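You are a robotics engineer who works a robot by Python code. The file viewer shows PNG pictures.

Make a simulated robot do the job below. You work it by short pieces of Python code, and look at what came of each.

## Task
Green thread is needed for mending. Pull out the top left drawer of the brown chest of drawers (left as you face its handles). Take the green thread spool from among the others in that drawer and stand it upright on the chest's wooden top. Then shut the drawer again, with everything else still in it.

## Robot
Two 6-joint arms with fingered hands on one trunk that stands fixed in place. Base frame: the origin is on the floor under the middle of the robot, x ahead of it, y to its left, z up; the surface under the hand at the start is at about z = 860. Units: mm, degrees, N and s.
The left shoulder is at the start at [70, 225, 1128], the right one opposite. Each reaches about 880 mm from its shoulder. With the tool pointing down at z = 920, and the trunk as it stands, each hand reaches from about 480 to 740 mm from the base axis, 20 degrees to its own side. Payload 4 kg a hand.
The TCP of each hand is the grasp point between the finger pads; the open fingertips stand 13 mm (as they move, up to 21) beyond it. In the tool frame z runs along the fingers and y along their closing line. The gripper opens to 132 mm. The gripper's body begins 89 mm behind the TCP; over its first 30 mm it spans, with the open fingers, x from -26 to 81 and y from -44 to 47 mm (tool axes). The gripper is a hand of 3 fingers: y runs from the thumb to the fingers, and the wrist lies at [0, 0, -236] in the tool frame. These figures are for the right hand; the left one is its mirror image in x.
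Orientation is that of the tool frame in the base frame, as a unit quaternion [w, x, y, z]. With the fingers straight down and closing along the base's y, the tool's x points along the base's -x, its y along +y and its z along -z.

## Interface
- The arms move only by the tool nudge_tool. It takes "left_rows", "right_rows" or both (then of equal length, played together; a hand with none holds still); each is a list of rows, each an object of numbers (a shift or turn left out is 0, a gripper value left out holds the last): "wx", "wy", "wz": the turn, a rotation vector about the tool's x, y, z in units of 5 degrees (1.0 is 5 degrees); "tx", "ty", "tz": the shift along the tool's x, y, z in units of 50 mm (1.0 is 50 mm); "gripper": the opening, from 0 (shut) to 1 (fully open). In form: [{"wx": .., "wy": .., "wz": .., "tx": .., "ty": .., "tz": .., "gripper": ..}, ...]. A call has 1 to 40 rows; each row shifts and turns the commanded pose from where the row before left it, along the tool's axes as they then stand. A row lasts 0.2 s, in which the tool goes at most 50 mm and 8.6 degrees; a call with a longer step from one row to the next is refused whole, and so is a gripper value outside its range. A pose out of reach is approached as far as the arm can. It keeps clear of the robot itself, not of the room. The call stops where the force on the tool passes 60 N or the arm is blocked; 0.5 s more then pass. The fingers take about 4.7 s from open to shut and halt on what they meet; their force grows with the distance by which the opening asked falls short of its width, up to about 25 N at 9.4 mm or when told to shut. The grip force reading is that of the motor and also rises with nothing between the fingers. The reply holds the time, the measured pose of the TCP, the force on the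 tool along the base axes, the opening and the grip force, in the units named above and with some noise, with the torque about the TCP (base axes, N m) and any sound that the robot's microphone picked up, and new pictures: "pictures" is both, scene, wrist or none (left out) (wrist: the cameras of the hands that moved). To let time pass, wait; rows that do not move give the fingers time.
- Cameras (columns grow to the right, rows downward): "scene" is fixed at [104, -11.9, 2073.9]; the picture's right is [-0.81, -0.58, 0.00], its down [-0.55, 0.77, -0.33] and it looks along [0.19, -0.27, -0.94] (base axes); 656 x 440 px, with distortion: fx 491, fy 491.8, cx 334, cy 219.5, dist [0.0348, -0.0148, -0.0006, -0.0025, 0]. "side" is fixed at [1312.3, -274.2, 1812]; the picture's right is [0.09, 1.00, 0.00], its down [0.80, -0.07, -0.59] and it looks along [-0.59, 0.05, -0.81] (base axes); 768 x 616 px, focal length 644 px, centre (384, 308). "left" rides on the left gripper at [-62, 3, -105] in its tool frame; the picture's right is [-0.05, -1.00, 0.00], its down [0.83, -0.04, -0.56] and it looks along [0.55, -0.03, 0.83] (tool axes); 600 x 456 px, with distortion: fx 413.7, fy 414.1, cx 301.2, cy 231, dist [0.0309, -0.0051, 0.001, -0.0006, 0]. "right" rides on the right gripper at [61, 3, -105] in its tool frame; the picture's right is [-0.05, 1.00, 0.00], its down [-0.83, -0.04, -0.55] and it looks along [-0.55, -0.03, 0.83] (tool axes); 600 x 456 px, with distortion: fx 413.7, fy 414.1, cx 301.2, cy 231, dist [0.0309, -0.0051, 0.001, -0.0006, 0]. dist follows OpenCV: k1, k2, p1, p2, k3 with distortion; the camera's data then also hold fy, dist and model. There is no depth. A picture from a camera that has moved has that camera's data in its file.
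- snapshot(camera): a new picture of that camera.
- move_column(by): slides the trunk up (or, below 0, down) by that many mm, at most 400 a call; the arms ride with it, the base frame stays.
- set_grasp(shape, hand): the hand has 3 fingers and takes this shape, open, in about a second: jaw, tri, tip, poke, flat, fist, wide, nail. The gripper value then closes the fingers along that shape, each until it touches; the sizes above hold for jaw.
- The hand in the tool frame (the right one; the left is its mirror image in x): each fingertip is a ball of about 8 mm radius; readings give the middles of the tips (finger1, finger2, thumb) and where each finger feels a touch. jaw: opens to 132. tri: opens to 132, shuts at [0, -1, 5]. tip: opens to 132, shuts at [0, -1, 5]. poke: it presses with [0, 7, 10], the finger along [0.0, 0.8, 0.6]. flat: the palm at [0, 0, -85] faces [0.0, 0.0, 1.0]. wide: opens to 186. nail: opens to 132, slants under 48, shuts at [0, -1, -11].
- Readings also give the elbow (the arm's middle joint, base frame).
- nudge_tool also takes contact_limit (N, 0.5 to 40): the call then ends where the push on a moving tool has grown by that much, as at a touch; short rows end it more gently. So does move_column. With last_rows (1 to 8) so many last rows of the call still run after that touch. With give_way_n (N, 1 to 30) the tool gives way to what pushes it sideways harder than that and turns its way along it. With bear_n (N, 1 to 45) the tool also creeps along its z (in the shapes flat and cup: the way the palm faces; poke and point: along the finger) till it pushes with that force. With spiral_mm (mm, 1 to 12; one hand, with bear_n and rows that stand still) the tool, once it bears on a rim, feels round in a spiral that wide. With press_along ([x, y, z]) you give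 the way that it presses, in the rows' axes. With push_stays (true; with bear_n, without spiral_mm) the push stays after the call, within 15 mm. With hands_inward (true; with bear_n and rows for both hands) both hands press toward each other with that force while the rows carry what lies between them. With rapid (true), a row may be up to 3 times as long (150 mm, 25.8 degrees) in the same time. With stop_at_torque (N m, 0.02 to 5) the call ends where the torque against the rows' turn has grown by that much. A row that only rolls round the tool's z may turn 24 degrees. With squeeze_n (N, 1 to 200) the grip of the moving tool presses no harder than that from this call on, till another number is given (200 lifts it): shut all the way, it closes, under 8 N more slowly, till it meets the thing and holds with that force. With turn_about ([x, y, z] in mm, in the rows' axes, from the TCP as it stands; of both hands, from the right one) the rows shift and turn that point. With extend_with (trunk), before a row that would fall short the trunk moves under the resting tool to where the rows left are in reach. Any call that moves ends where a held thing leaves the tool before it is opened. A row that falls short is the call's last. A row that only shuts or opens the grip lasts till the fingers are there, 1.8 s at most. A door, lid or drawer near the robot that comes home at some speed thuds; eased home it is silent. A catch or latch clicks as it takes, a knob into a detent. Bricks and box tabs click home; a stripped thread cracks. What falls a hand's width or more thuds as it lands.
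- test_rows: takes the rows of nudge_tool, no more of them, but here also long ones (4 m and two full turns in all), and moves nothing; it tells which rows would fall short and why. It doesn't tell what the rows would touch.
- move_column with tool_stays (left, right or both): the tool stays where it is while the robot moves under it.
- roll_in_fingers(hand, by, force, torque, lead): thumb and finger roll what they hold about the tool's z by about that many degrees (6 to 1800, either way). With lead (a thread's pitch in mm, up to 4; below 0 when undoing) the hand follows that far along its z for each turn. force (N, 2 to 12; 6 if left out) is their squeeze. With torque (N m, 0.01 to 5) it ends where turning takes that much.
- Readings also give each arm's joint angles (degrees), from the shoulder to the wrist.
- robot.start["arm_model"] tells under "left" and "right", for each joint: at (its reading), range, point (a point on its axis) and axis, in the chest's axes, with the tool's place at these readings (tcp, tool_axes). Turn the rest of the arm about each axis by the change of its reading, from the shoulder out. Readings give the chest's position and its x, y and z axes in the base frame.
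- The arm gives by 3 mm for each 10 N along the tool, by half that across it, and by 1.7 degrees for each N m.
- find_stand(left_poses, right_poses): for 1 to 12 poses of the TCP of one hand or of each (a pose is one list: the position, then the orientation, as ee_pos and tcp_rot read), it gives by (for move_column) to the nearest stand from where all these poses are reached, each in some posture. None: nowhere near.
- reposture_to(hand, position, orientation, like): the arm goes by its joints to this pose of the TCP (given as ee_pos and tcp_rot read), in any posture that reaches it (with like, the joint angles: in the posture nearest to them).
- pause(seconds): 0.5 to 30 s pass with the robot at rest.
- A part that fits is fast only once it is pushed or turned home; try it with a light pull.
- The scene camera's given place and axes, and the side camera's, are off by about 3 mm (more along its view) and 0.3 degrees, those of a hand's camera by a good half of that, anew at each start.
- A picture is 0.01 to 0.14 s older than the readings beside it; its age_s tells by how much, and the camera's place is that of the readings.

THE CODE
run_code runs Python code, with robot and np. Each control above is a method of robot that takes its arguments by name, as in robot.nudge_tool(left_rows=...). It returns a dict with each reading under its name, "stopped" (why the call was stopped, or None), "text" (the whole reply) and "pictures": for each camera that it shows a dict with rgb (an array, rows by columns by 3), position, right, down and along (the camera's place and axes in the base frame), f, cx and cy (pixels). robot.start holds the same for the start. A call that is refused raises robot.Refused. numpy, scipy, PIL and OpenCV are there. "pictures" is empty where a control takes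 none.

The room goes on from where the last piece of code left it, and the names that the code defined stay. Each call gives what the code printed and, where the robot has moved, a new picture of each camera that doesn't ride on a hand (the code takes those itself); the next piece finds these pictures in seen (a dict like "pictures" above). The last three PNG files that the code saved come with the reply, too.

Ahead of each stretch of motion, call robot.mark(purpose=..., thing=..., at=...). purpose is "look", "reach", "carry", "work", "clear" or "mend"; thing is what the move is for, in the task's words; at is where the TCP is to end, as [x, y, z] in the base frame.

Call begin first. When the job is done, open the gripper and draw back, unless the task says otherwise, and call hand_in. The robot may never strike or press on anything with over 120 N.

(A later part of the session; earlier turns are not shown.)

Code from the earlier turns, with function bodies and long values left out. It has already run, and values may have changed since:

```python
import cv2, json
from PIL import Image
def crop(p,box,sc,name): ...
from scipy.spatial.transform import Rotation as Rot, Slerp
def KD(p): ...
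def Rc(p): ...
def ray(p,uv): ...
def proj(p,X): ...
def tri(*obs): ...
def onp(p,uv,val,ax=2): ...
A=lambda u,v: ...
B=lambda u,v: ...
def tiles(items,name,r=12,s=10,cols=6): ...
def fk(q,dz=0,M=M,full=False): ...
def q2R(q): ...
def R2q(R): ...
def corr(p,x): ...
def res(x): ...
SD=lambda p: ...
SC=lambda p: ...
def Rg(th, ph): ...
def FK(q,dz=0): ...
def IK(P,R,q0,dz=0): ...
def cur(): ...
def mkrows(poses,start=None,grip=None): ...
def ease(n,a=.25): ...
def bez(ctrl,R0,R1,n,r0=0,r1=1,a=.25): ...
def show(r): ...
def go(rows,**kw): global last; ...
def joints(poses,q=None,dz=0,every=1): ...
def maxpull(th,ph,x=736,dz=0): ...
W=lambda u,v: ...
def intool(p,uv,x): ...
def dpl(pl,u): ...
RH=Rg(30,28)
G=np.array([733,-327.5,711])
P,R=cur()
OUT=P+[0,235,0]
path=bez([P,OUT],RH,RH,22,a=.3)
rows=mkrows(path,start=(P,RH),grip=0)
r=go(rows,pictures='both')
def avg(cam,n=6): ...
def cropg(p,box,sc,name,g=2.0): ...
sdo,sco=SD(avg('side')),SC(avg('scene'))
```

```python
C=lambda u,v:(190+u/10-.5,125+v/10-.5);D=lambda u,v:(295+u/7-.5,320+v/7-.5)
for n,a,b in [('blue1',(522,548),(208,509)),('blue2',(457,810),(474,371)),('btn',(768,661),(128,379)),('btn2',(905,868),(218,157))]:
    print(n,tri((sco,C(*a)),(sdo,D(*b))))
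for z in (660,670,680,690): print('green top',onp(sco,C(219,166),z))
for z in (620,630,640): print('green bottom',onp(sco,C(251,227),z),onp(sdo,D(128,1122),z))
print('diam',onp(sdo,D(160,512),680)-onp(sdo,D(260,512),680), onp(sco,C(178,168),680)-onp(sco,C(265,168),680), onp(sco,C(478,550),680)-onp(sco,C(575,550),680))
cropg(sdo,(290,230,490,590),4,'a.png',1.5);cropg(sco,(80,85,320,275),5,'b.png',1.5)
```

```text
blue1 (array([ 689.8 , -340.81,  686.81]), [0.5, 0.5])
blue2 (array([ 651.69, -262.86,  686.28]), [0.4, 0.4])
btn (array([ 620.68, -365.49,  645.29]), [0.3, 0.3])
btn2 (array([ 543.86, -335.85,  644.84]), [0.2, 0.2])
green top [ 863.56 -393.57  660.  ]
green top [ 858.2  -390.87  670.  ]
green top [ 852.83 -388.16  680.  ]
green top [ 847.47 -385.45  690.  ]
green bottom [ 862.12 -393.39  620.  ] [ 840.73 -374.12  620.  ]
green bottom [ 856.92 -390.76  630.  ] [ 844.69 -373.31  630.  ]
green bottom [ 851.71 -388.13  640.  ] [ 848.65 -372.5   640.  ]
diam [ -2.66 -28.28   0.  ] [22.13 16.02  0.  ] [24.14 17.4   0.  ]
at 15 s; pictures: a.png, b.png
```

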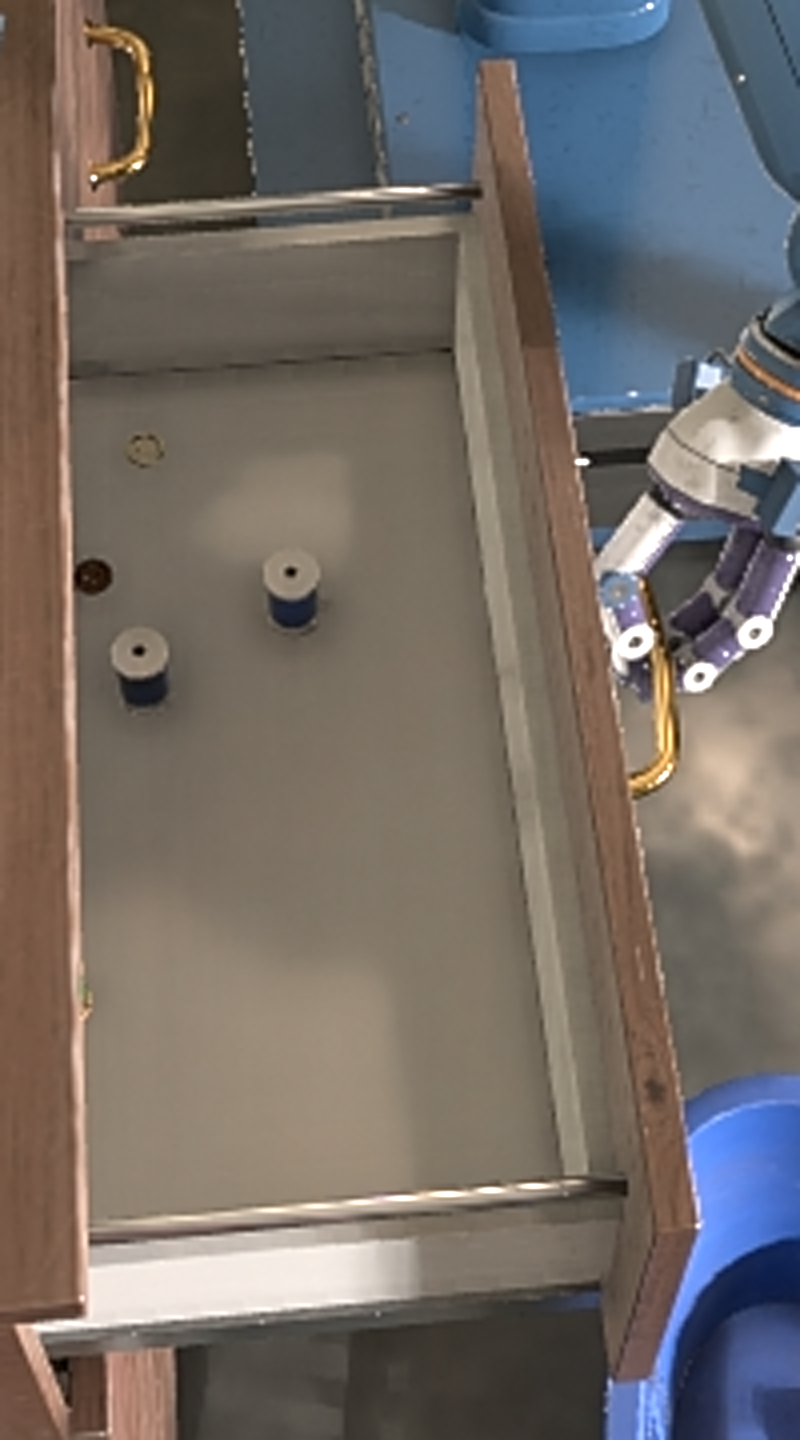

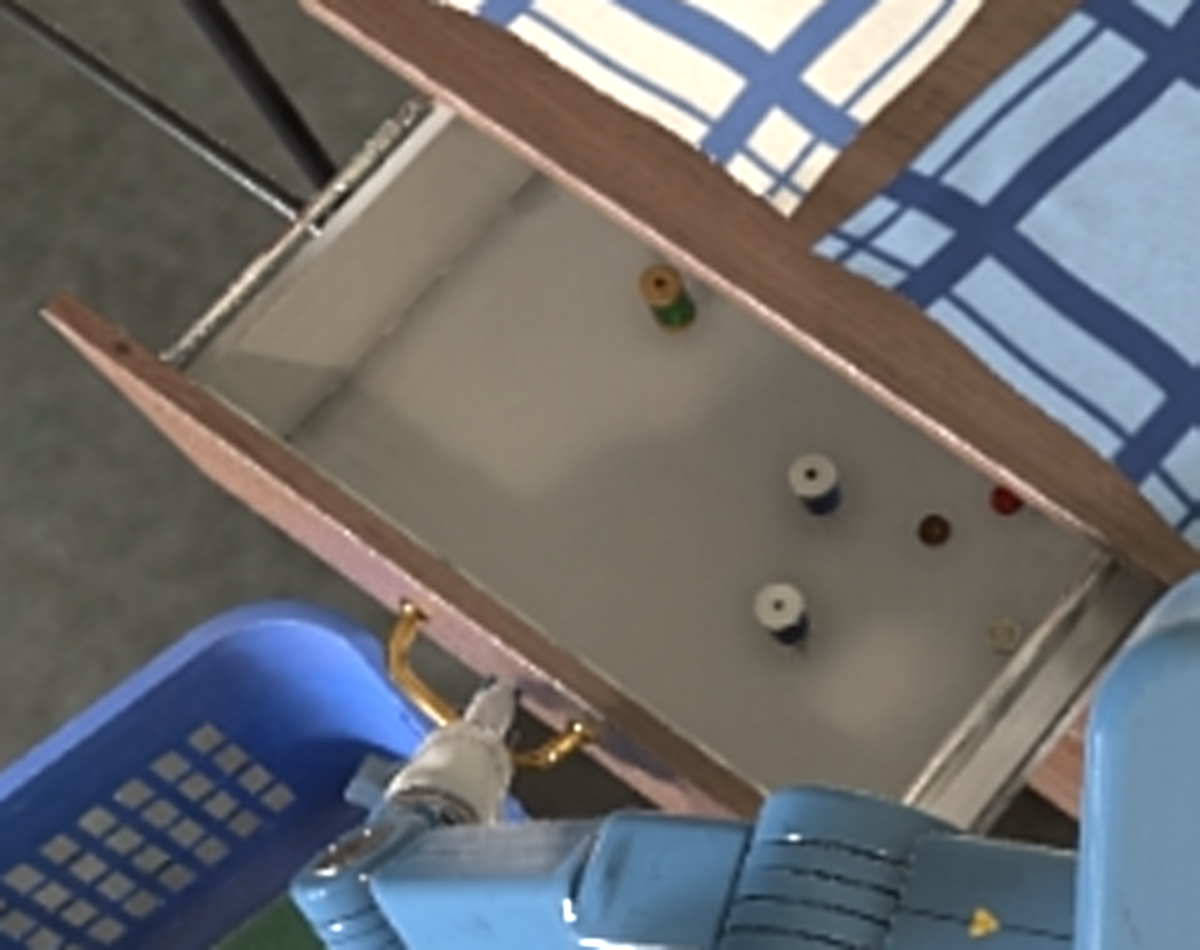

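```python
def ortho(p,z,x0,x1,y0,y1,s=1.2,grid=100):
    xs=np.arange(x0,x1,1/s);ys=np.arange(y0,y1,1/s)
    XX,YY=np.meshgrid(xs[::-1],ys);uv=proj(p,np.c_[XX.ravel(),YY.ravel(),np.full(XX.size,z)]).reshape(*XX.shape,2).astype(np.float32)
    a=cv2.remap(p['rgb'],uv[...,0],uv[...,1],cv2.INTER_CUBIC)
    for x in range(int(np.ceil(x0/grid))*grid,x1,grid):
        c=int((x1-x)*s);cv2.line(a,(c,0),(c,a.shape[0]),(255,255,0),1);cv2.putText(a,str(x),(c+2,12),0,.45,(255,0,0),1)
    for y in range(int(np.ceil(y0/grid))*grid,y1,grid):
        c=int((y-y0)*s);cv2.line(a,(0,c),(a.shape[1],c),(255,255,0),1);cv2.putText(a,str(y),(2,c-2),0,.45,(255,0,0),1)
    return a
Image.fromarray(np.vstack([ortho(sdo,859,-170,1070,-880,-340),ortho(sco,859,-170,1070,-880,-340)])).save('a.png')
E=lambda u,v:(290+u/4-.5,230+v/4-.5);Fq=lambda u,v:(80+u/5-.5,85+v/5-.5)
print('front top corner',tri((sdo,E(697,1226)),(sco,Fq(42,313))),'inner',tri((sdo,E(655,1231)),(sco,Fq(60,290))))
print('rail',tri((sdo,E(625,1186)),(sco,Fq(167,360))))
lc=avg('left',3);crop(lc,(0,0,300,456),3,'b.png');crop(sdo,(500,0,768,420),3,'c.png')
```

```text
front top corner (array([1033.77, -133.22,  833.51]), [1.0, 1.0]) inner (array([1034.63, -149.23,  835.19]), [1.1, 1.1])
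rail (array([ 998.48, -154.89,  776.64]), [3.0, 3.0])
at 15 s; pictures: a.png, b.png, c.png
```

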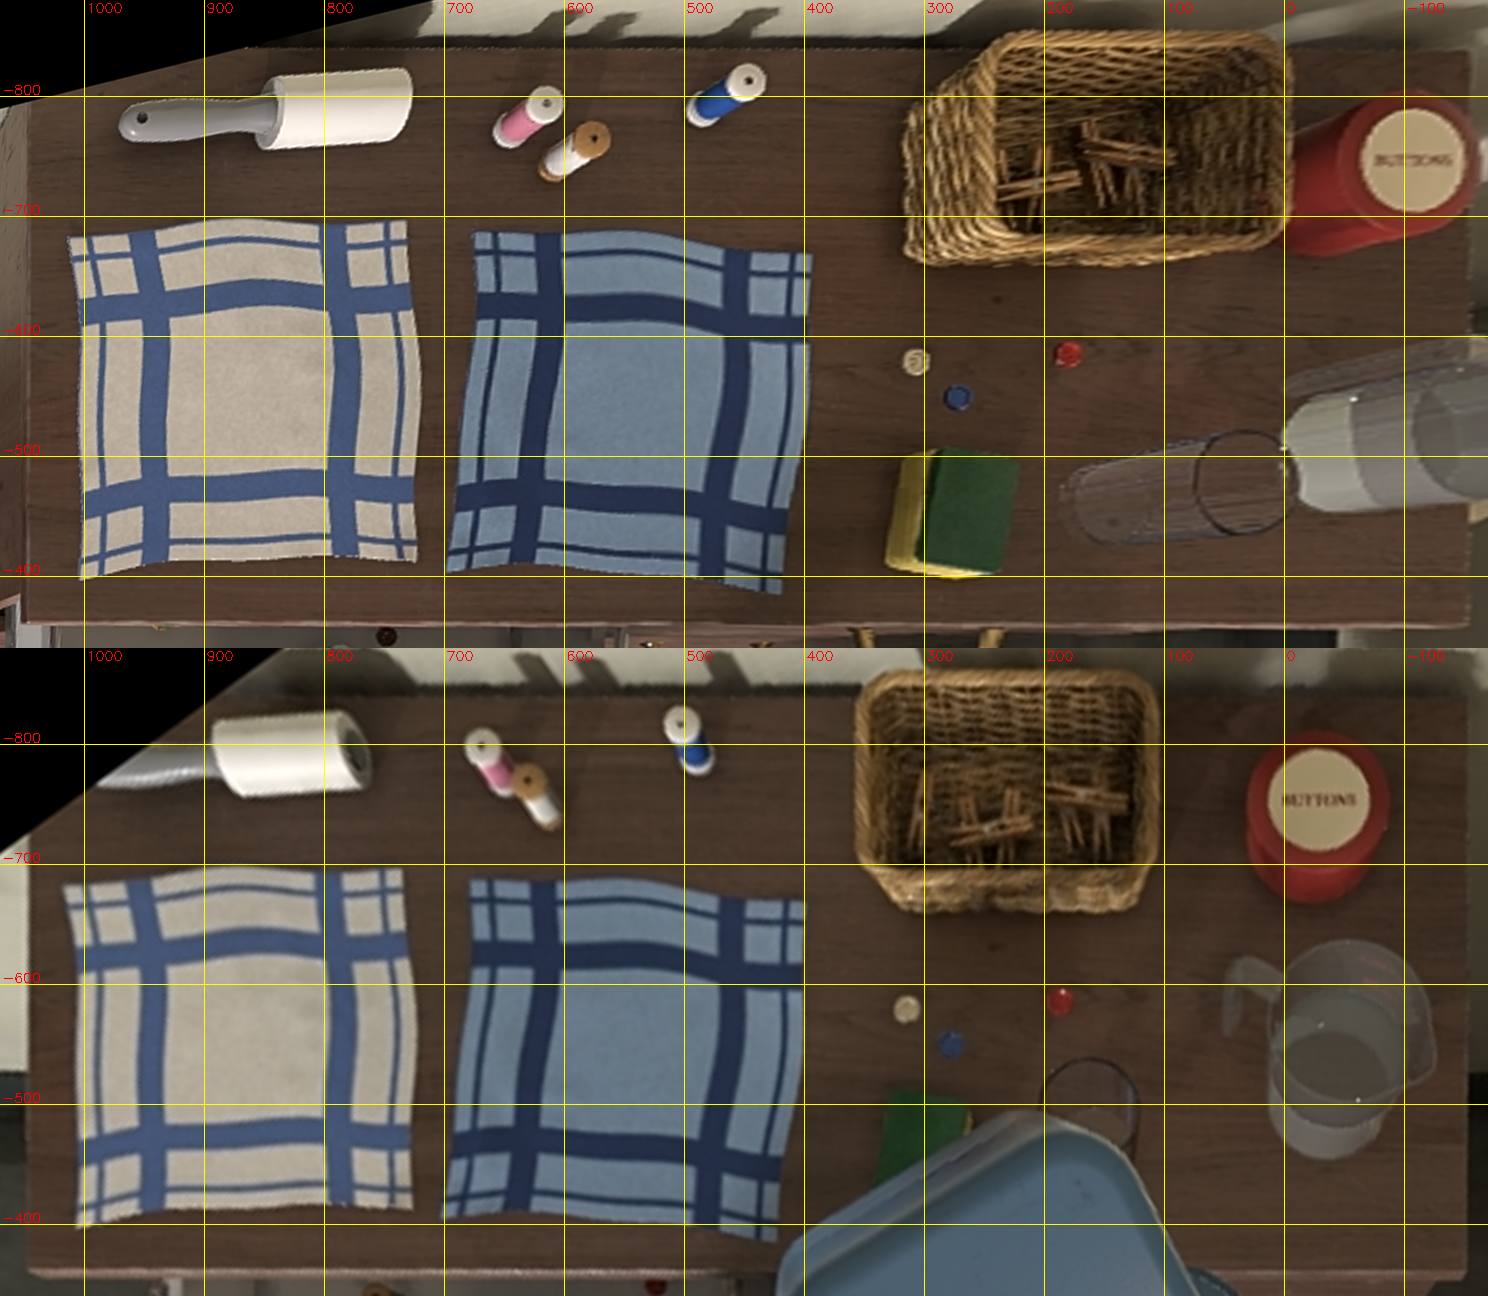

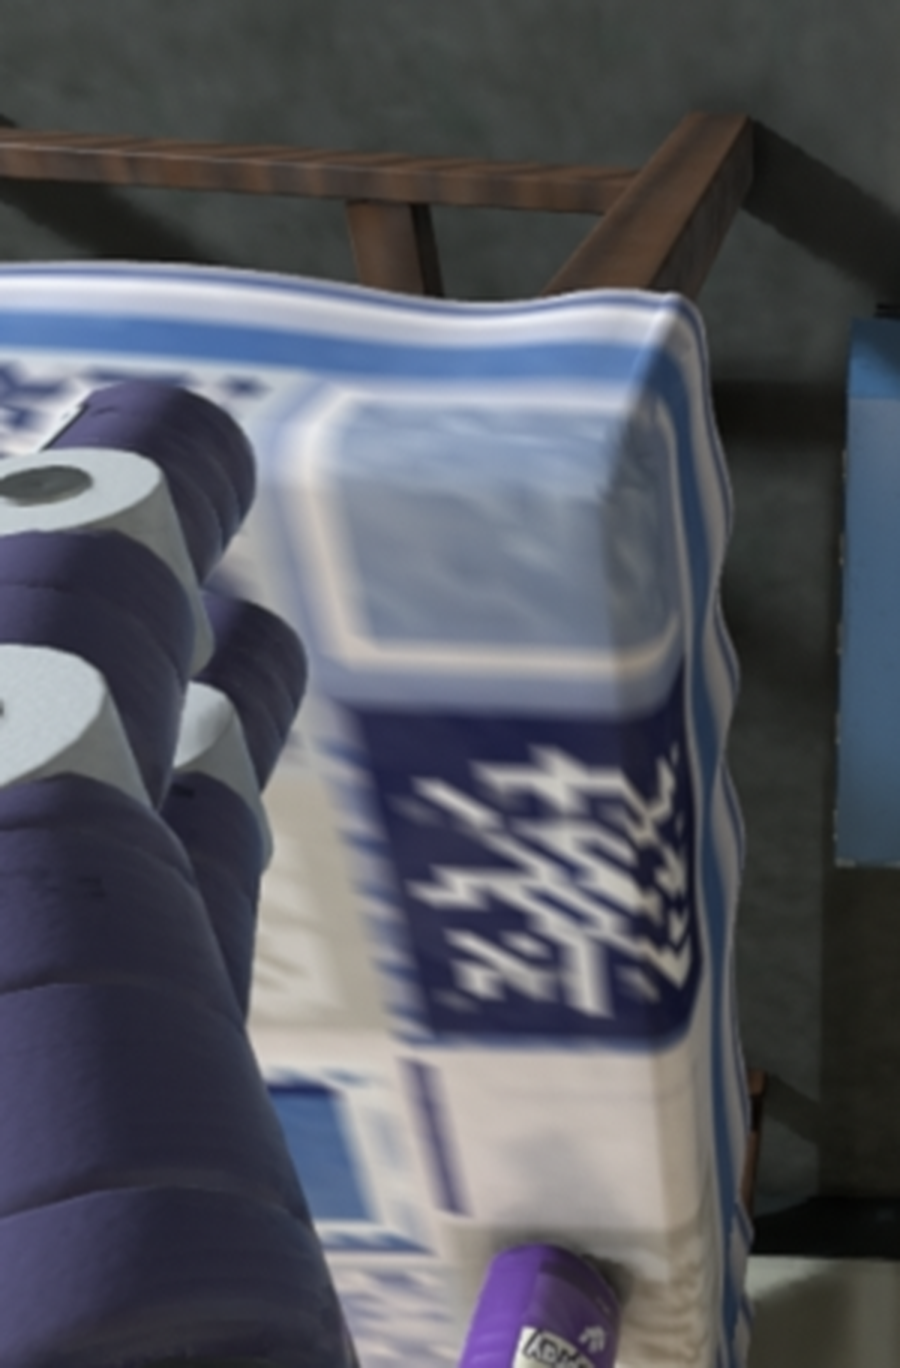

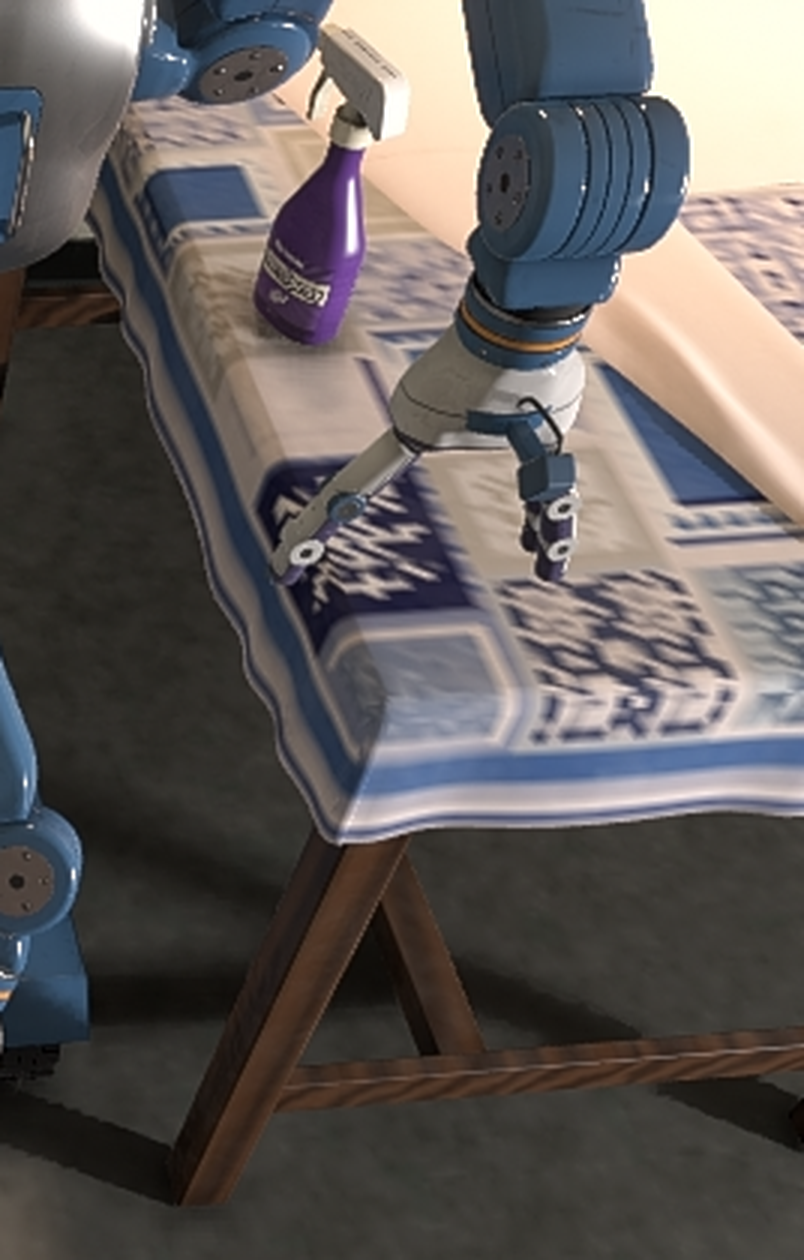

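```python
L3=lambda u,v:(u/3-.5,v/3-.5);S3=lambda u,v:(500+u/3-.5,v/3-.5)
for n,a,b in [('top corner',(605,485),(386,695)),('sq',(345,655),(480,630)),('navy',(435,1040),(415,457)),('skirt',(682,296),(337,842)),('bottle foot',(540,1247),(305,343))]:
    print(n,tri((lc,L3(*a)),(sdo,S3(*b))))
for x in (0,50,100): print('bottle',onp(sdo,S3(320,35),x,0),onp(sdo,S3(256,290),x,0),'shoulder',onp(sdo,S3(315,50),x,0))
def Rea(e,a):
    e,a=np.radians([e,a]);z=np.array([np.cos(e)*np.cos(a),-np.cos(e)*np.sin(a),-np.sin(e)]);y=np.array([np.sin(a),np.cos(a),0]);return np.array([np.cross(y,z),y,z]).T
SP=np.array([850,-386.5,668])
for e,a in [(35,30),(38,30),(40,30),(40,34),(43,32),(45,32)]:
    Rr=Rea(e,a);g=SP-5*Rr[:,2]
    print(e,a,'wrist',(g-236*Rr[:,2]).round(),robot.find_stand(right_poses=[list(g)+R2q(Rr)])['text'])
    for dz in (-140,-170,-200,-240):
        q,er=IK(g,Rr,[100,5,0,40,140,50,110],dz);print('   ',dz,q.round(),round(er,1),FK(q,dz)[2][3].round())
```

```text
top corner (array([457.81, 303.44, 836.  ]), [1.2, 1.2])
sq (array([389.97, 395.45, 822.93]), [1.4, 1.4])
navy (array([281.66, 363.68, 887.48]), [2.4, 2.4])
skirt (array([470.02, 304.64, 691.93]), [1.5, 1.5])
bottle foot (array([ 48.31, 373.36, 811.09]), [0.8, 0.8])
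bottle [   0.    333.57 1050.07] [  0.   341.45 830.41] shoulder [   0.    333.03 1038.56]
bottle [  50.    310.32 1079.14] [ 50.   317.9  867.85] shoulder [  50.    309.81 1068.07]
bottle [ 100.    287.08 1108.21] [100.   294.36 905.29] shoulder [ 100.    286.59 1097.59]
35 30 wrist [ 679. -288.  806.] by: None
    -140 [ 90.   6.   0.  30. 111.  21. 172.] 14.7 [ 410. -259.  950.]
    -170 [ 96.   6.   0.  37. 111.  21. 172.] 15.7 [ 411. -261.  954.]
    -200 [102.   6.   0.  42. 110.  21. 172.] 14.6 [ 409. -262.  955.]
    -240 [108.   7.   0.  48. 109.  21. 172.] 10.6 [ 403. -263.  951.]
38 30 wrist [ 686. -292.  816.] by: None
    -140 [ 93.   6.   0.  36. 112.  20. 172.] 5.0 [ 411. -262.  968.]
    -170 [ 99.   7.   0.  41. 111.  20. 172.] 5.0 [ 410. -263.  968.]
    -200 [104.   7.   0.  45. 111.  20. 172.] 3.2 [ 407. -263.  966.]
    -240 [109.   7.   0.  50. 111.  21. 170.] 0.0 [ 401. -264.  958.]
40 30 wrist [ 690. -294.  823.] by: None
    -140 [ 94.   7.   0.  37. 115.  20. 169.] 0.0 [ 411. -263.  975.]
    -170 [ 99.   7.   0.  42. 115.  20. 169.] 0.0 [ 410. -264.  973.]
    -200 [104.   7.   0.  45. 117.  21. 166.] 0.0 [ 407. -264.  968.]
    -240 [109.   7.   0.  48. 121.  22. 161.] 0.0 [ 401. -265.  956.]
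40 34 wrist [ 697. -283.  823.] by: None
    -140 [ 92.   5.   0.  32. 119.  25. 168.] 0.0 [ 411. -256.  962.]
    -170 [ 98.   6.   0.  38. 118.  25. 169.] 0.0 [ 411. -257.  963.]
    -200 [102.   6.   0.  41. 119.  25. 167.] 0.0 [ 409. -257.  958.]
    -240 [107.   6.   0.  44. 122.  27. 163.] 0.0 [ 404. -258.  947.]
43 32 wrist [ 701. -293.  832.] by: None
    -140 [ 92.   6.   0.  30. 131.  25. 155.] 0.0 [ 410. -261.  962.]
    -170 [ 98.   6.   0.  36. 129.  25. 155.] 0.0 [ 411. -262.  962.]
    -200 [102.   7.   0.  39. 130.  26. 154.] 0.0 [ 408. -263.  958.]
    -240 [107.   7.   0.  42. 133.  27. 151.] 0.0 [ 404. -263.  946.]
45 32 wrist [ 705. -296.  838.] by: None
    -140 [ 91.   7.   0.  26. 139.  28. 146.] 0.0 [ 410. -262.  953.]
    -170 [ 96.   7.   0.  32. 137.  27. 147.] 0.0 [ 411. -263.  956.]
    -200 [101.   7.   0.  36. 138.  28. 146.] 0.0 [ 409. -264.  952.]
    -240 [106.   7.   0.  39. 139.  30. 144.] 0.0 [ 405. -264.  940.]
at 15 s; pictures: scene, side
```

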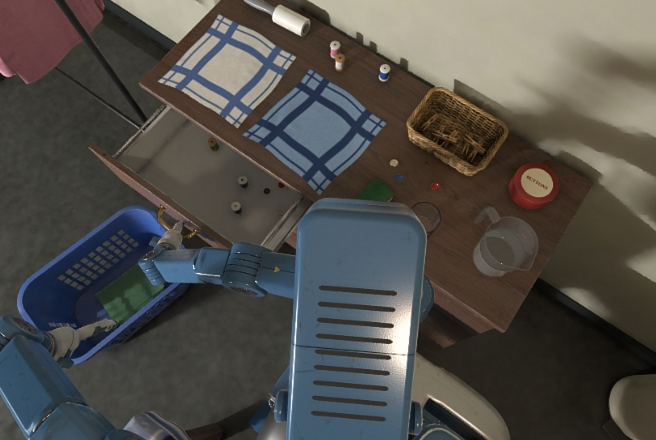

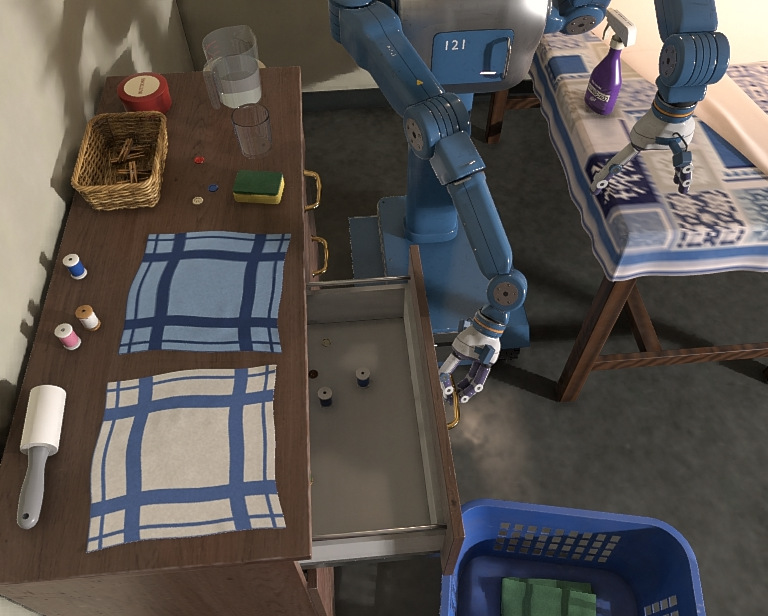

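```python
P,R=cur();wn=r['pictures']['right']
print('tip13.6',intool(wn,W(122,550),12),intool(wn,W(398,407),10),'finger 9',intool(wn,W(815,292),22),intool(wn,W(1052,414),23))
print('open',intool(wn,(-5,290),12),intool(wn,(8,215),10))
def spheres(p,Rr,op):
    t=op/2+8.3;mid=np.interp(t,[5,13.6,24.6,45,75],[40.5,45.5,51.3,59,62]);dis=np.interp(t,[5,24.6,75],[17.5,34.5,74])
    out=[]
    def cap(a,b,r0,r1,n,nm):
        for s in np.linspace(0,1,n): out.append((*(np.array(a)*(1-s)+np.array(b)*s),r0*(1-s)+r1*s,nm))
    for x,sg,ex,nm in [(0,-1,0,0),(12,1,5.5,1),(-12,1,5.5,1)]:
        cap([x,sg*t,4.6],[x,sg*(dis+ex),-12],8,9.5,5,nm);cap([x,sg*(dis+ex),-12],[x,sg*mid,-44],10.5,13,6,nm);cap([x,sg*mid,-44],[x,sg*28,-88],13,12,6,nm)
    for z in(-108,-125): cap([0,-19,z],[0,19,z],29,29,3,2)
    cap([0,0,-150],[0,0,-190],36,42,3,3);cap([0,0,-215],[0,0,-236],50,55,2,3)
    cap([66,3,-110],[66,3,-122],19,19,2,4);cap([-40,3,-112],[-35,3,-130],17,17,2,5)
    o=np.array(out);return o[:,:3]@Rr.T+p,o[:,3],o[:,4].astype(int)
NM=['thumb','fing','body','wrist','cam','brk']
def dbox(X,lo,hi):
    q=np.maximum(np.array(lo)-X,X-np.array(hi));return np.linalg.norm(np.maximum(q,0),axis=1)+np.minimum(q.max(1),0)
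def dcyl(X,c,z0,z1,rad):
    q=np.c_[np.linalg.norm(X[:,:2]-c,axis=1)-rad,np.maximum(z0-X[:,2],X[:,2]-z1)];return np.linalg.norm(np.maximum(q,0),axis=1)+np.minimum(q.max(1),0)
hp=np.array([[678,-369,725],[681,-350,722],[689,-340,721],[700,-335.8,720],[715,-333.2,719.5],[742,-332.2,719.5],[769,-333.2,719.5],[784,-335.8,720],[795,-340,721],[803,-350,722],[806,-369,725]])
hp=np.vstack([np.linspace(a,b,8) for a,b in zip(hp[:-1],hp[1:])])
def obst(X,pull=237,green=None):
    o={'top':dbox(X,[-155,-840,830],[1047,-359,861]),'front':dbox(X,[448,-387+pull,600],[1036,-369.5+pull,836]),'floor':dbox(X,[470,-600,600],[1010,-387+pull,642]),
       'rail':dbox(X,[470,-600,600],[495,-387+pull,790]),
       'handle':np.linalg.norm(X[:,None]-(hp+[0,pull,0]),axis=2).min(1)-5.5,
       'blue1':dcyl(X,[690,-578+pull],642,687,14.5),'blue2':dcyl(X,[652,-500+pull],642,687,14.5),
       'tblue':dcyl(X,[486,-789],858,904,15),'twhite':dcyl(X,[612,-742],858,904,15),'tpink':dcyl(X,[647,-771],858,904,15),
       'roller':dbox(X,[745,-815,858],[985,-745,912]),'basket':dbox(X,[95,-825,858],[345,-650,960]),'glass':dcyl(X,[150,-462],858,975,42),'jug':dcyl(X,[-35,-505],858,1030,75),'wall':X[:,1]+845}
    if green is not None:o['green']=dcyl(X,green[:2],green[2],green[2]+44,14)
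    return o
def clear(poses,ops,pull=237,green=None,k=3):
    for i,(p,Rr) in enumerate(poses):
        op=ops[i] if hasattr(ops,'__len__') else ops
        X,rad,nm=spheres(p,Rr,op);o=obst(X,pull[i] if hasattr(pull,'__len__') else pull,green)
        l=sorted([(float((d-rad).min()),n,NM[nm[(d-rad).argmin()]]) for n,d in o.items()])[:k]
        print(i,p.round(),round(op),' '.join(f'{n}/{m}:{d:.0f}' for d,n,m in l))
print('handle now',onp(sdo,E(666,720),719.5),tri((sdo,E(632,786)),(sco,Fq(411,611))),tri((wn,W(437,592)),(sco,Fq(411,611))))
clear([(P,R)],0)
for e,a in [(40,32),(42,32),(44,32)]:
  for dz in (-100,-120,-140,-160,-180):
    Rr=Rea(e,a);g=SP-5*Rr[:,2]+[-dz*.038,0,-dz]
    print(e,a,dz,robot.test_rows(right_rows=mkrows([(np.array([780,-200,780.]),R),(g,Rr)]))['text'][:110].split('\n')[0])
```

```text
tip13.6 [ 12.   -46.2  -41.32] [ 10.   -25.63 -11.58] finger 9 [22.   27.46 -9.04] [ 23.    41.24 -41.31]
open [ 12.   -56.63 -45.12] [ 10.   -73.85 -13.52]
handle now [767.83 -93.54 719.5 ] (array([ 804.66, -122.02,  732.16]), [5.7, 5.7]) (array([ 804.02, -128.74,  729.71]), [1.1, 1.1])
0 [733. -95. 710.] 0 handle/thumb:-4 front/thumb:7 floor/fing:71
40 32 -100 right hand would fall short: row 2 (row 2: the arm is stretched; short by 55.0 mm and 12.0 degrees; the last p
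40 32 -120 right hand would fall short: row 2 (row 2: the arm is stretched; short by 34.0 mm and 8.0 degrees; the last po
40 32 -140 right hand would fall short: row 2 (row 2: the arm is stretched; short by 18.0 mm and 4.0 degrees; the last po
40 32 -160 every row is in reach
40 32 -180 every row is in reach
42 32 -100 right hand would fall short: row 2 (row 2: the arm is stretched; short by 66.0 mm and 14.0 degrees; the last p
42 32 -120 right hand would fall short: row 2 (row 2: the arm is stretched; short by 45.0 mm and 10.0 degrees; the last p
42 32 -140 right hand would fall short: row 2 (row 2: the arm is stretched; short by 30.0 mm and 6.0 degrees; the last po
42 32 -160 right hand would fall short: row 2 (row 2: the arm is stretched; short by 13.0 mm and 3.0 degrees; the last po
42 32 -180 every row is in reach
44 32 -100 right hand would fall short: row 2 (row 2: the arm is stretched; short by 79.0 mm and 18.0 degrees; the last p
44 32 -120 right hand would fall short: row 2 (row 2: the arm is stretched; short by 64.0 mm and 14.0 degrees; the last p
44 32 -140 right hand would fall short: row 2 (row 2: the arm is stretched; short by 45.0 mm and 9.0 degrees; the last po
44 32 -160 right hand would fall short: row 2 (row 2: the arm is stretched; short by 31.0 mm and 6.0 degrees; the last po
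44 32 -180 right hand would fall short: row 2 (row 2: the arm is stretched; short by 18.0 mm and 4.0 degrees; the last po
at 15 s; pictures: scene, side
```

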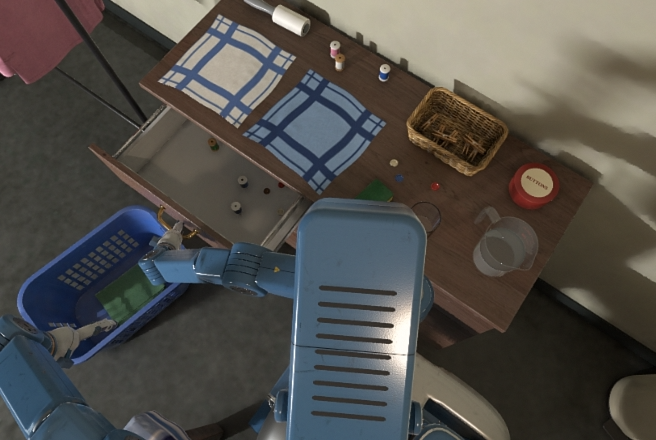

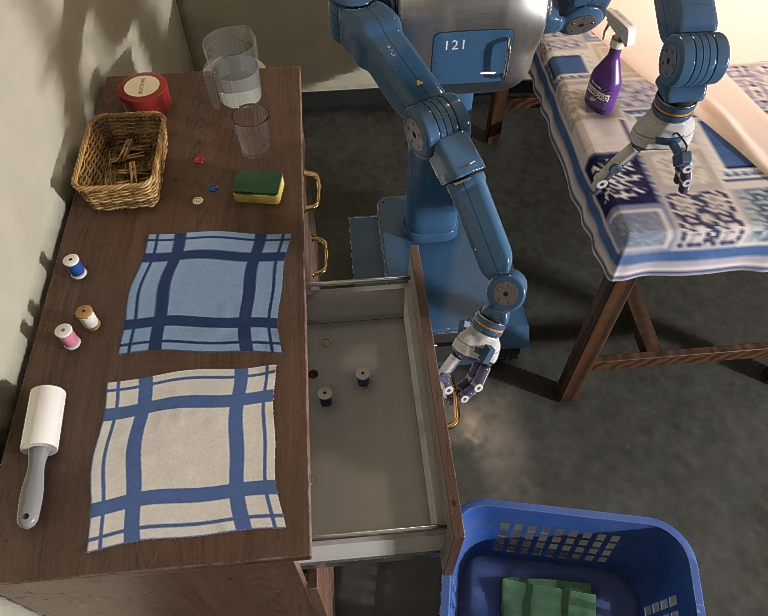

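```python
from scipy.interpolate import PchipInterpolator, CubicSpline
from scipy.spatial.transform import RotationSpline
def spl(keys,n,a=.25,rw=2.0):
    Ps=np.array([k[0] for k in keys],float);Rs=Rot.from_matrix([k[1] for k in keys])
    d=np.maximum(np.linalg.norm(np.diff(Ps,axis=0),axis=1),rw*np.degrees((Rs[1:]*Rs[:-1].inv()).magnitude()))
    L=np.r_[0,np.cumsum(d)];L/=L[-1]
    f=PchipInterpolator(L,Ps);g=PchipInterpolator(L,(Rs*Rs[0].inv()).as_rotvec())
    return [(f(s),(Rot.from_rotvec(g(s))*Rs[0]).as_matrix()) for s in np.clip(ease(n,a),0,1)]
DZ=-180;sh=np.array([-DZ*.03,0,-DZ])
RS=Rea(41,33);GS=SP-5*RS[:,2]
P,R=cur()
rel=[(P+[1,1,0],R),(P+[2,2,0],R),(P+[3,3,0],R),(P+[4,4,0],R),(P+[5,5,1],R)]
WP=np.array([805,-285,735.]);RW=Rea(45,33)
up=spl([rel[-1],(P+[13,7,25],R),(P+[45,10,85],R),(P+[70,0,150],Rg(29,29)),(np.array([812,-170,905.]),Rea(48,40)),(WP+sh,RW)],16)
ops=[5,11,17,22,26]+[26]*6+[31,37,42,48,52]+[52]*5
clear(rel+up,ops,pull=238);q=joints(rel+up,every=2)
print(robot.test_rows(right_rows=mkrows(rel+up))['text'])
clear([(WP+sh*s,RW) for s in (.8,.6,.4,.2,0)],52)
inn=spl([(WP,RW),(GS+[-17,18,38],Rea(42.5,33)),(GS,RS)],9)
clear(inn,52,green=[850,-386.5,642]);q=joints(inn,q,DZ,2)
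print(robot.test_rows(right_rows=mkrows(up[1::2]+[(p+sh,r_) for p,r_ in inn]+[(GS+sh+[d,0,0],RS) for d in (4,8,12)]))['text'])
for pl,a in [((540,-722),45),((540,-722),60),((440,-715),60),((440,-715),75),((715,-720),40),((715,-720),50),((365,-620),70),((365,-540),70)]:
    Rp=Rea(41,a);g=np.array([*pl,858+26])-5*Rp[:,2];qq,er=IK(g,Rp,q,DZ)
    print(pl,a,qq.round(),round(er,1),'elbow',FK(qq,DZ)[2][3].round());clear([(g,Rp)],44,k=4)
```

```text
0 [734. -94. 710.] 5 handle/thumb:-2 front/thumb:6 floor/fing:72
1 [735. -93. 710.] 11 handle/thumb:-0 front/thumb:5 floor/fing:74
2 [736. -92. 710.] 17 handle/thumb:1 front/thumb:5 floor/thumb:75
3 [737. -91. 710.] 22 handle/thumb:2 front/thumb:5 floor/thumb:76
4 [738. -90. 711.] 26 handle/thumb:3 front/thumb:5 floor/thumb:77
5 [739. -90. 715.] 26 handle/thumb:3 front/thumb:5 floor/thumb:81
6 [743. -89. 726.] 26 front/thumb:6 handle/thumb:7 floor/fing:90
7 [750. -88. 744.] 26 handle/fing:7 front/thumb:7 floor/fing:104
8 [764. -86. 768.] 26 front/thumb:9 handle/fing:23 floor/fing:123
9 [778. -85. 795.] 26 front/thumb:12 handle/fing:48 floor/fing:147
10 [792. -88. 826.] 26 front/thumb:14 handle/fing:77 floor/fing:173
11 [802. -94. 855.] 31 front/thumb:23 handle/fing:103 floor/fing:197
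12 [ 807. -106.  875.] 37 front/thumb:38 handle/fing:121 floor/fing:213
13 [ 810. -131.  892.] 42 front/fing:39 handle/fing:139 top/thumb:194
14 [ 812. -161.  903.] 48 front/fing:47 handle/fing:154 top/thumb:167
15 [ 812. -189.  908.] 52 front/fing:54 top/thumb:140 handle/fing:162
16 [ 812. -219.  912.] 52 front/fing:68 top/thumb:113 handle/fing:173
17 [ 811. -247.  914.] 52 front/fing:83 top/thumb:89 handle/fing:185
18 [ 811. -268.  915.] 52 top/thumb:71 front/fing:95 handle/fing:195
19 [ 811. -281.  915.] 52 top/thumb:62 front/fing:104 handle/fing:200
20 [ 810. -285.  915.] 52 top/thumb:59 front/fing:107 handle/fing:202
0 [734. -94. 710.] [ 86. -23.   0.  35. 124.  48. 143.] 1.7
1 [735. -93. 710.] [ 85. -23.   0.  34. 124.  48. 143.] 1.6
2 [736. -92. 710.] [ 85. -23.   0.  33. 124.  49. 142.] 1.5
3 [737. -91. 710.] [ 84. -23.   0.  32. 125.  49. 142.] 1.3
4 [738. -90. 711.] [ 84. -23.   0.  31. 125.  49. 141.] 1.5
5 [739. -90. 715.] [ 84. -23.   0.  31. 125.  50. 141.] 2.1
6 [743. -89. 726.] [ 86. -23.   0.  30. 127.  50. 139.] 3.3
7 [750. -88. 744.] [ 87. -23.   0.  29. 129.  51. 136.] 3.7
8 [764. -86. 768.] [ 87. -23.   0.  25. 131.  54. 132.] 0.8
10 [792. -88. 826.] [ 85. -22.   0.  11. 136.  62. 121.] 3.3
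11 [802. -94. 855.] [ 88. -21.   0.  11. 139.  62. 118.] 2.7
12 [ 807. -106.  875.] [ 85. -20.   0.   2. 140.  66. 121.] 0.4
13 [ 810. -131.  892.] [ 87. -18.   0.   2. 141.  66. 140.] 7.3
14 [ 812. -161.  903.] [ 88. -16.   0.   2. 141.  65. 155.] 14.3
15 [ 812. -189.  908.] [ 88. -13.   0.   2. 142.  65. 154.] 21.4
16 [ 812. -219.  912.] [ 89. -11.   0.   2. 143.  63. 152.] 28.9
17 [ 811. -247.  914.] [ 89.  -8.   0.   2. 144.  61. 148.] 36.9
18 [ 811. -268.  915.] [ 89.  -6.   0.   2. 146.  59. 144.] 44.1
19 [ 811. -281.  915.] [ 89.  -4.   0.   2. 147.  58. 141.] 49.0
20 [ 810. -285.  915.] [ 89.  -4.   0.   2. 147.  57. 139.] 50.7
right hand would fall short: row 4, 5, 6, 7, 8, 9, 10, 11, 12, 13, 14 (row 4: joint 2 at its end (1 is at the shoulder); short by 4.0 mm and 0.0 degrees; another posture of the arm reaches the last pose; with extend_with the robot looks for a place from which the rows are in reach)
right fingertips at the last pose, as now bent (base frame): [[802.0, -281.0, 908.0], [818.0, -288.0, 925.0], [807.0, -288.0, 917.0]]
0 [ 809. -285.  879.] 52 top/thumb:38 front/cam:79 handle/fing:170
1 [ 808. -285.  843.] 52 top/thumb:32 front/cam:56 handle/fing:142
2 [ 807. -285.  807.] 52 top/thumb:32 front/cam:42 handle/fing:116
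3 [ 806. -285.  771.] 52 top/thumb:40 front/cam:41 handle/fing:91
4 [ 805. -285.  735.] 52 front/wrist:23 top/thumb:65 handle/cam:70
0 [ 806. -290.  735.] 52 front/wrist:27 top/thumb:62 floor/fing:73
1 [ 809. -306.  734.] 52 front/wrist:35 top/body:53 green/thumb:68
2 [ 814. -327.  729.] 52 top/body:35 front/wrist:47 green/thumb:52
3 [ 820. -345.  723.] 52 top/body:23 green/thumb:39 front/wrist:58
4 [ 826. -359.  715.] 52 top/body:16 green/thumb:28 floor/fing:53
5 [ 833. -371.  705.] 52 top/brk:12 green/thumb:19 blue1/cam:41
6 [ 840. -379.  689.] 52 green/thumb:13 top/wrist:17 floor/fing:27
7 [ 845. -383.  676.] 52 green/thumb:12 floor/fing:14 top/wrist:15
8 [ 847. -384.  671.] 52 floor/fing:9 green/thumb:12 top/wrist:15
0 [ 806. -290.  735.] [ 89.  -3.   0.   2. 148.  57. 139.] 52.0
1 [ 809. -306.  734.] [ 89.  -2.   0.   2. 148.  56. 138.] 50.6
2 [ 814. -327.  729.] [ 88.   0.   0.   2. 149.  53. 136.] 47.3
3 [ 820. -345.  723.] [ 87.   2.   0.   2. 149.  51. 135.] 42.9
4 [ 826. -359.  715.] [ 86.   3.   0.   2. 149.  48. 135.] 37.6
5 [ 833. -371.  705.] [ 85.   4.   0.   2. 149.  45. 135.] 31.7
6 [ 840. -379.  689.] [ 83.   5.   0.   2. 148.  42. 136.] 24.0
7 [ 845. -383.  676.] [ 82.   5.   0.   2. 147.  40. 137.] 17.9
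8 [ 847. -384.  671.] [ 81.   5.   0.   2. 147.  39. 137.] 15.8
right hand would fall short: row 1, 2, 3, 4, 5, 18, 19, 20 (row 1: joint 2 at its end (1 is at the shoulder); short by 7.0 mm and 0.0 degrees; the last pose is in reach with the trunk moved by -100.0 mm; with extend_with the robot looks for a place from which the rows are in reach)
right fingertips at the last pose, as now bent (base frame): [[858.0, -381.0, 845.0], [873.0, -387.0, 863.0], [863.0, -387.0, 854.0]]
(540, -722) 45 [114.  46.   0.   2. 164.  68.  88.] 118.1 elbow [ 307. -457. 1004.]
0 [ 537. -719.  887.] 44 top/fing:6 tblue/thumb:25 twhite/fing:35 basket/wrist:63
(540, -722) 60 [111.  41.   0.   2. 151.  69. 111.] 112.6 elbow [ 328. -437.  999.]
0 [ 538. -719.  887.] 44 top/fing:6 twhite/fing:28 tblue/thumb:35 tpink/fing:73
(440, -715) 60 [118.  48.   0.   2. 151.  77. 100.] 169.3 elbow [ 293. -467. 1018.]
0 [ 438. -712.  887.] 44 basket/body:4 top/fing:6 tblue/fing:61 wall/thumb:107
(440, -715) 75 [113.  43.   0.   2. 139.  80. 124.] 155.6 elbow [ 320. -444. 1008.]
0 [ 439. -711.  887.] 44 top/fing:6 basket/thumb:21 tblue/fing:53 twhite/fing:112
(715, -720) 40 [127.  40.   0.  39. 144.  33. 108.] 0.0 elbow [ 307. -432. 1066.]
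0 [ 712. -718.  887.] 44 top/fing:6 tpink/thumb:9 twhite/thumb:15 roller/fing:36
(715, -720) 50 [103.  34.   0.   2. 158.  52. 110.] 10.8 elbow [ 355. -407.  973.]
0 [ 713. -717.  887.] 44 top/fing:6 twhite/thumb:16 tpink/thumb:17 roller/fing:31
(365, -620) 70 [120.  41.   0.   2. 139.  95. 116.] 251.7 elbow [ 314. -439. 1038.]
0 [ 364. -616.  887.] 44 top/fing:6 basket/thumb:12 glass/wrist:75 rail/fing:108
(365, -540) 70 [117.  31.   0.   2. 138. 104. 127.] 289.0 elbow [ 350. -390. 1042.]
0 [ 364. -536.  887.] 44 top/fing:6 basket/thumb:92 glass/body:93 rail/fing:108
at 15 s; pictures: scene, side
```

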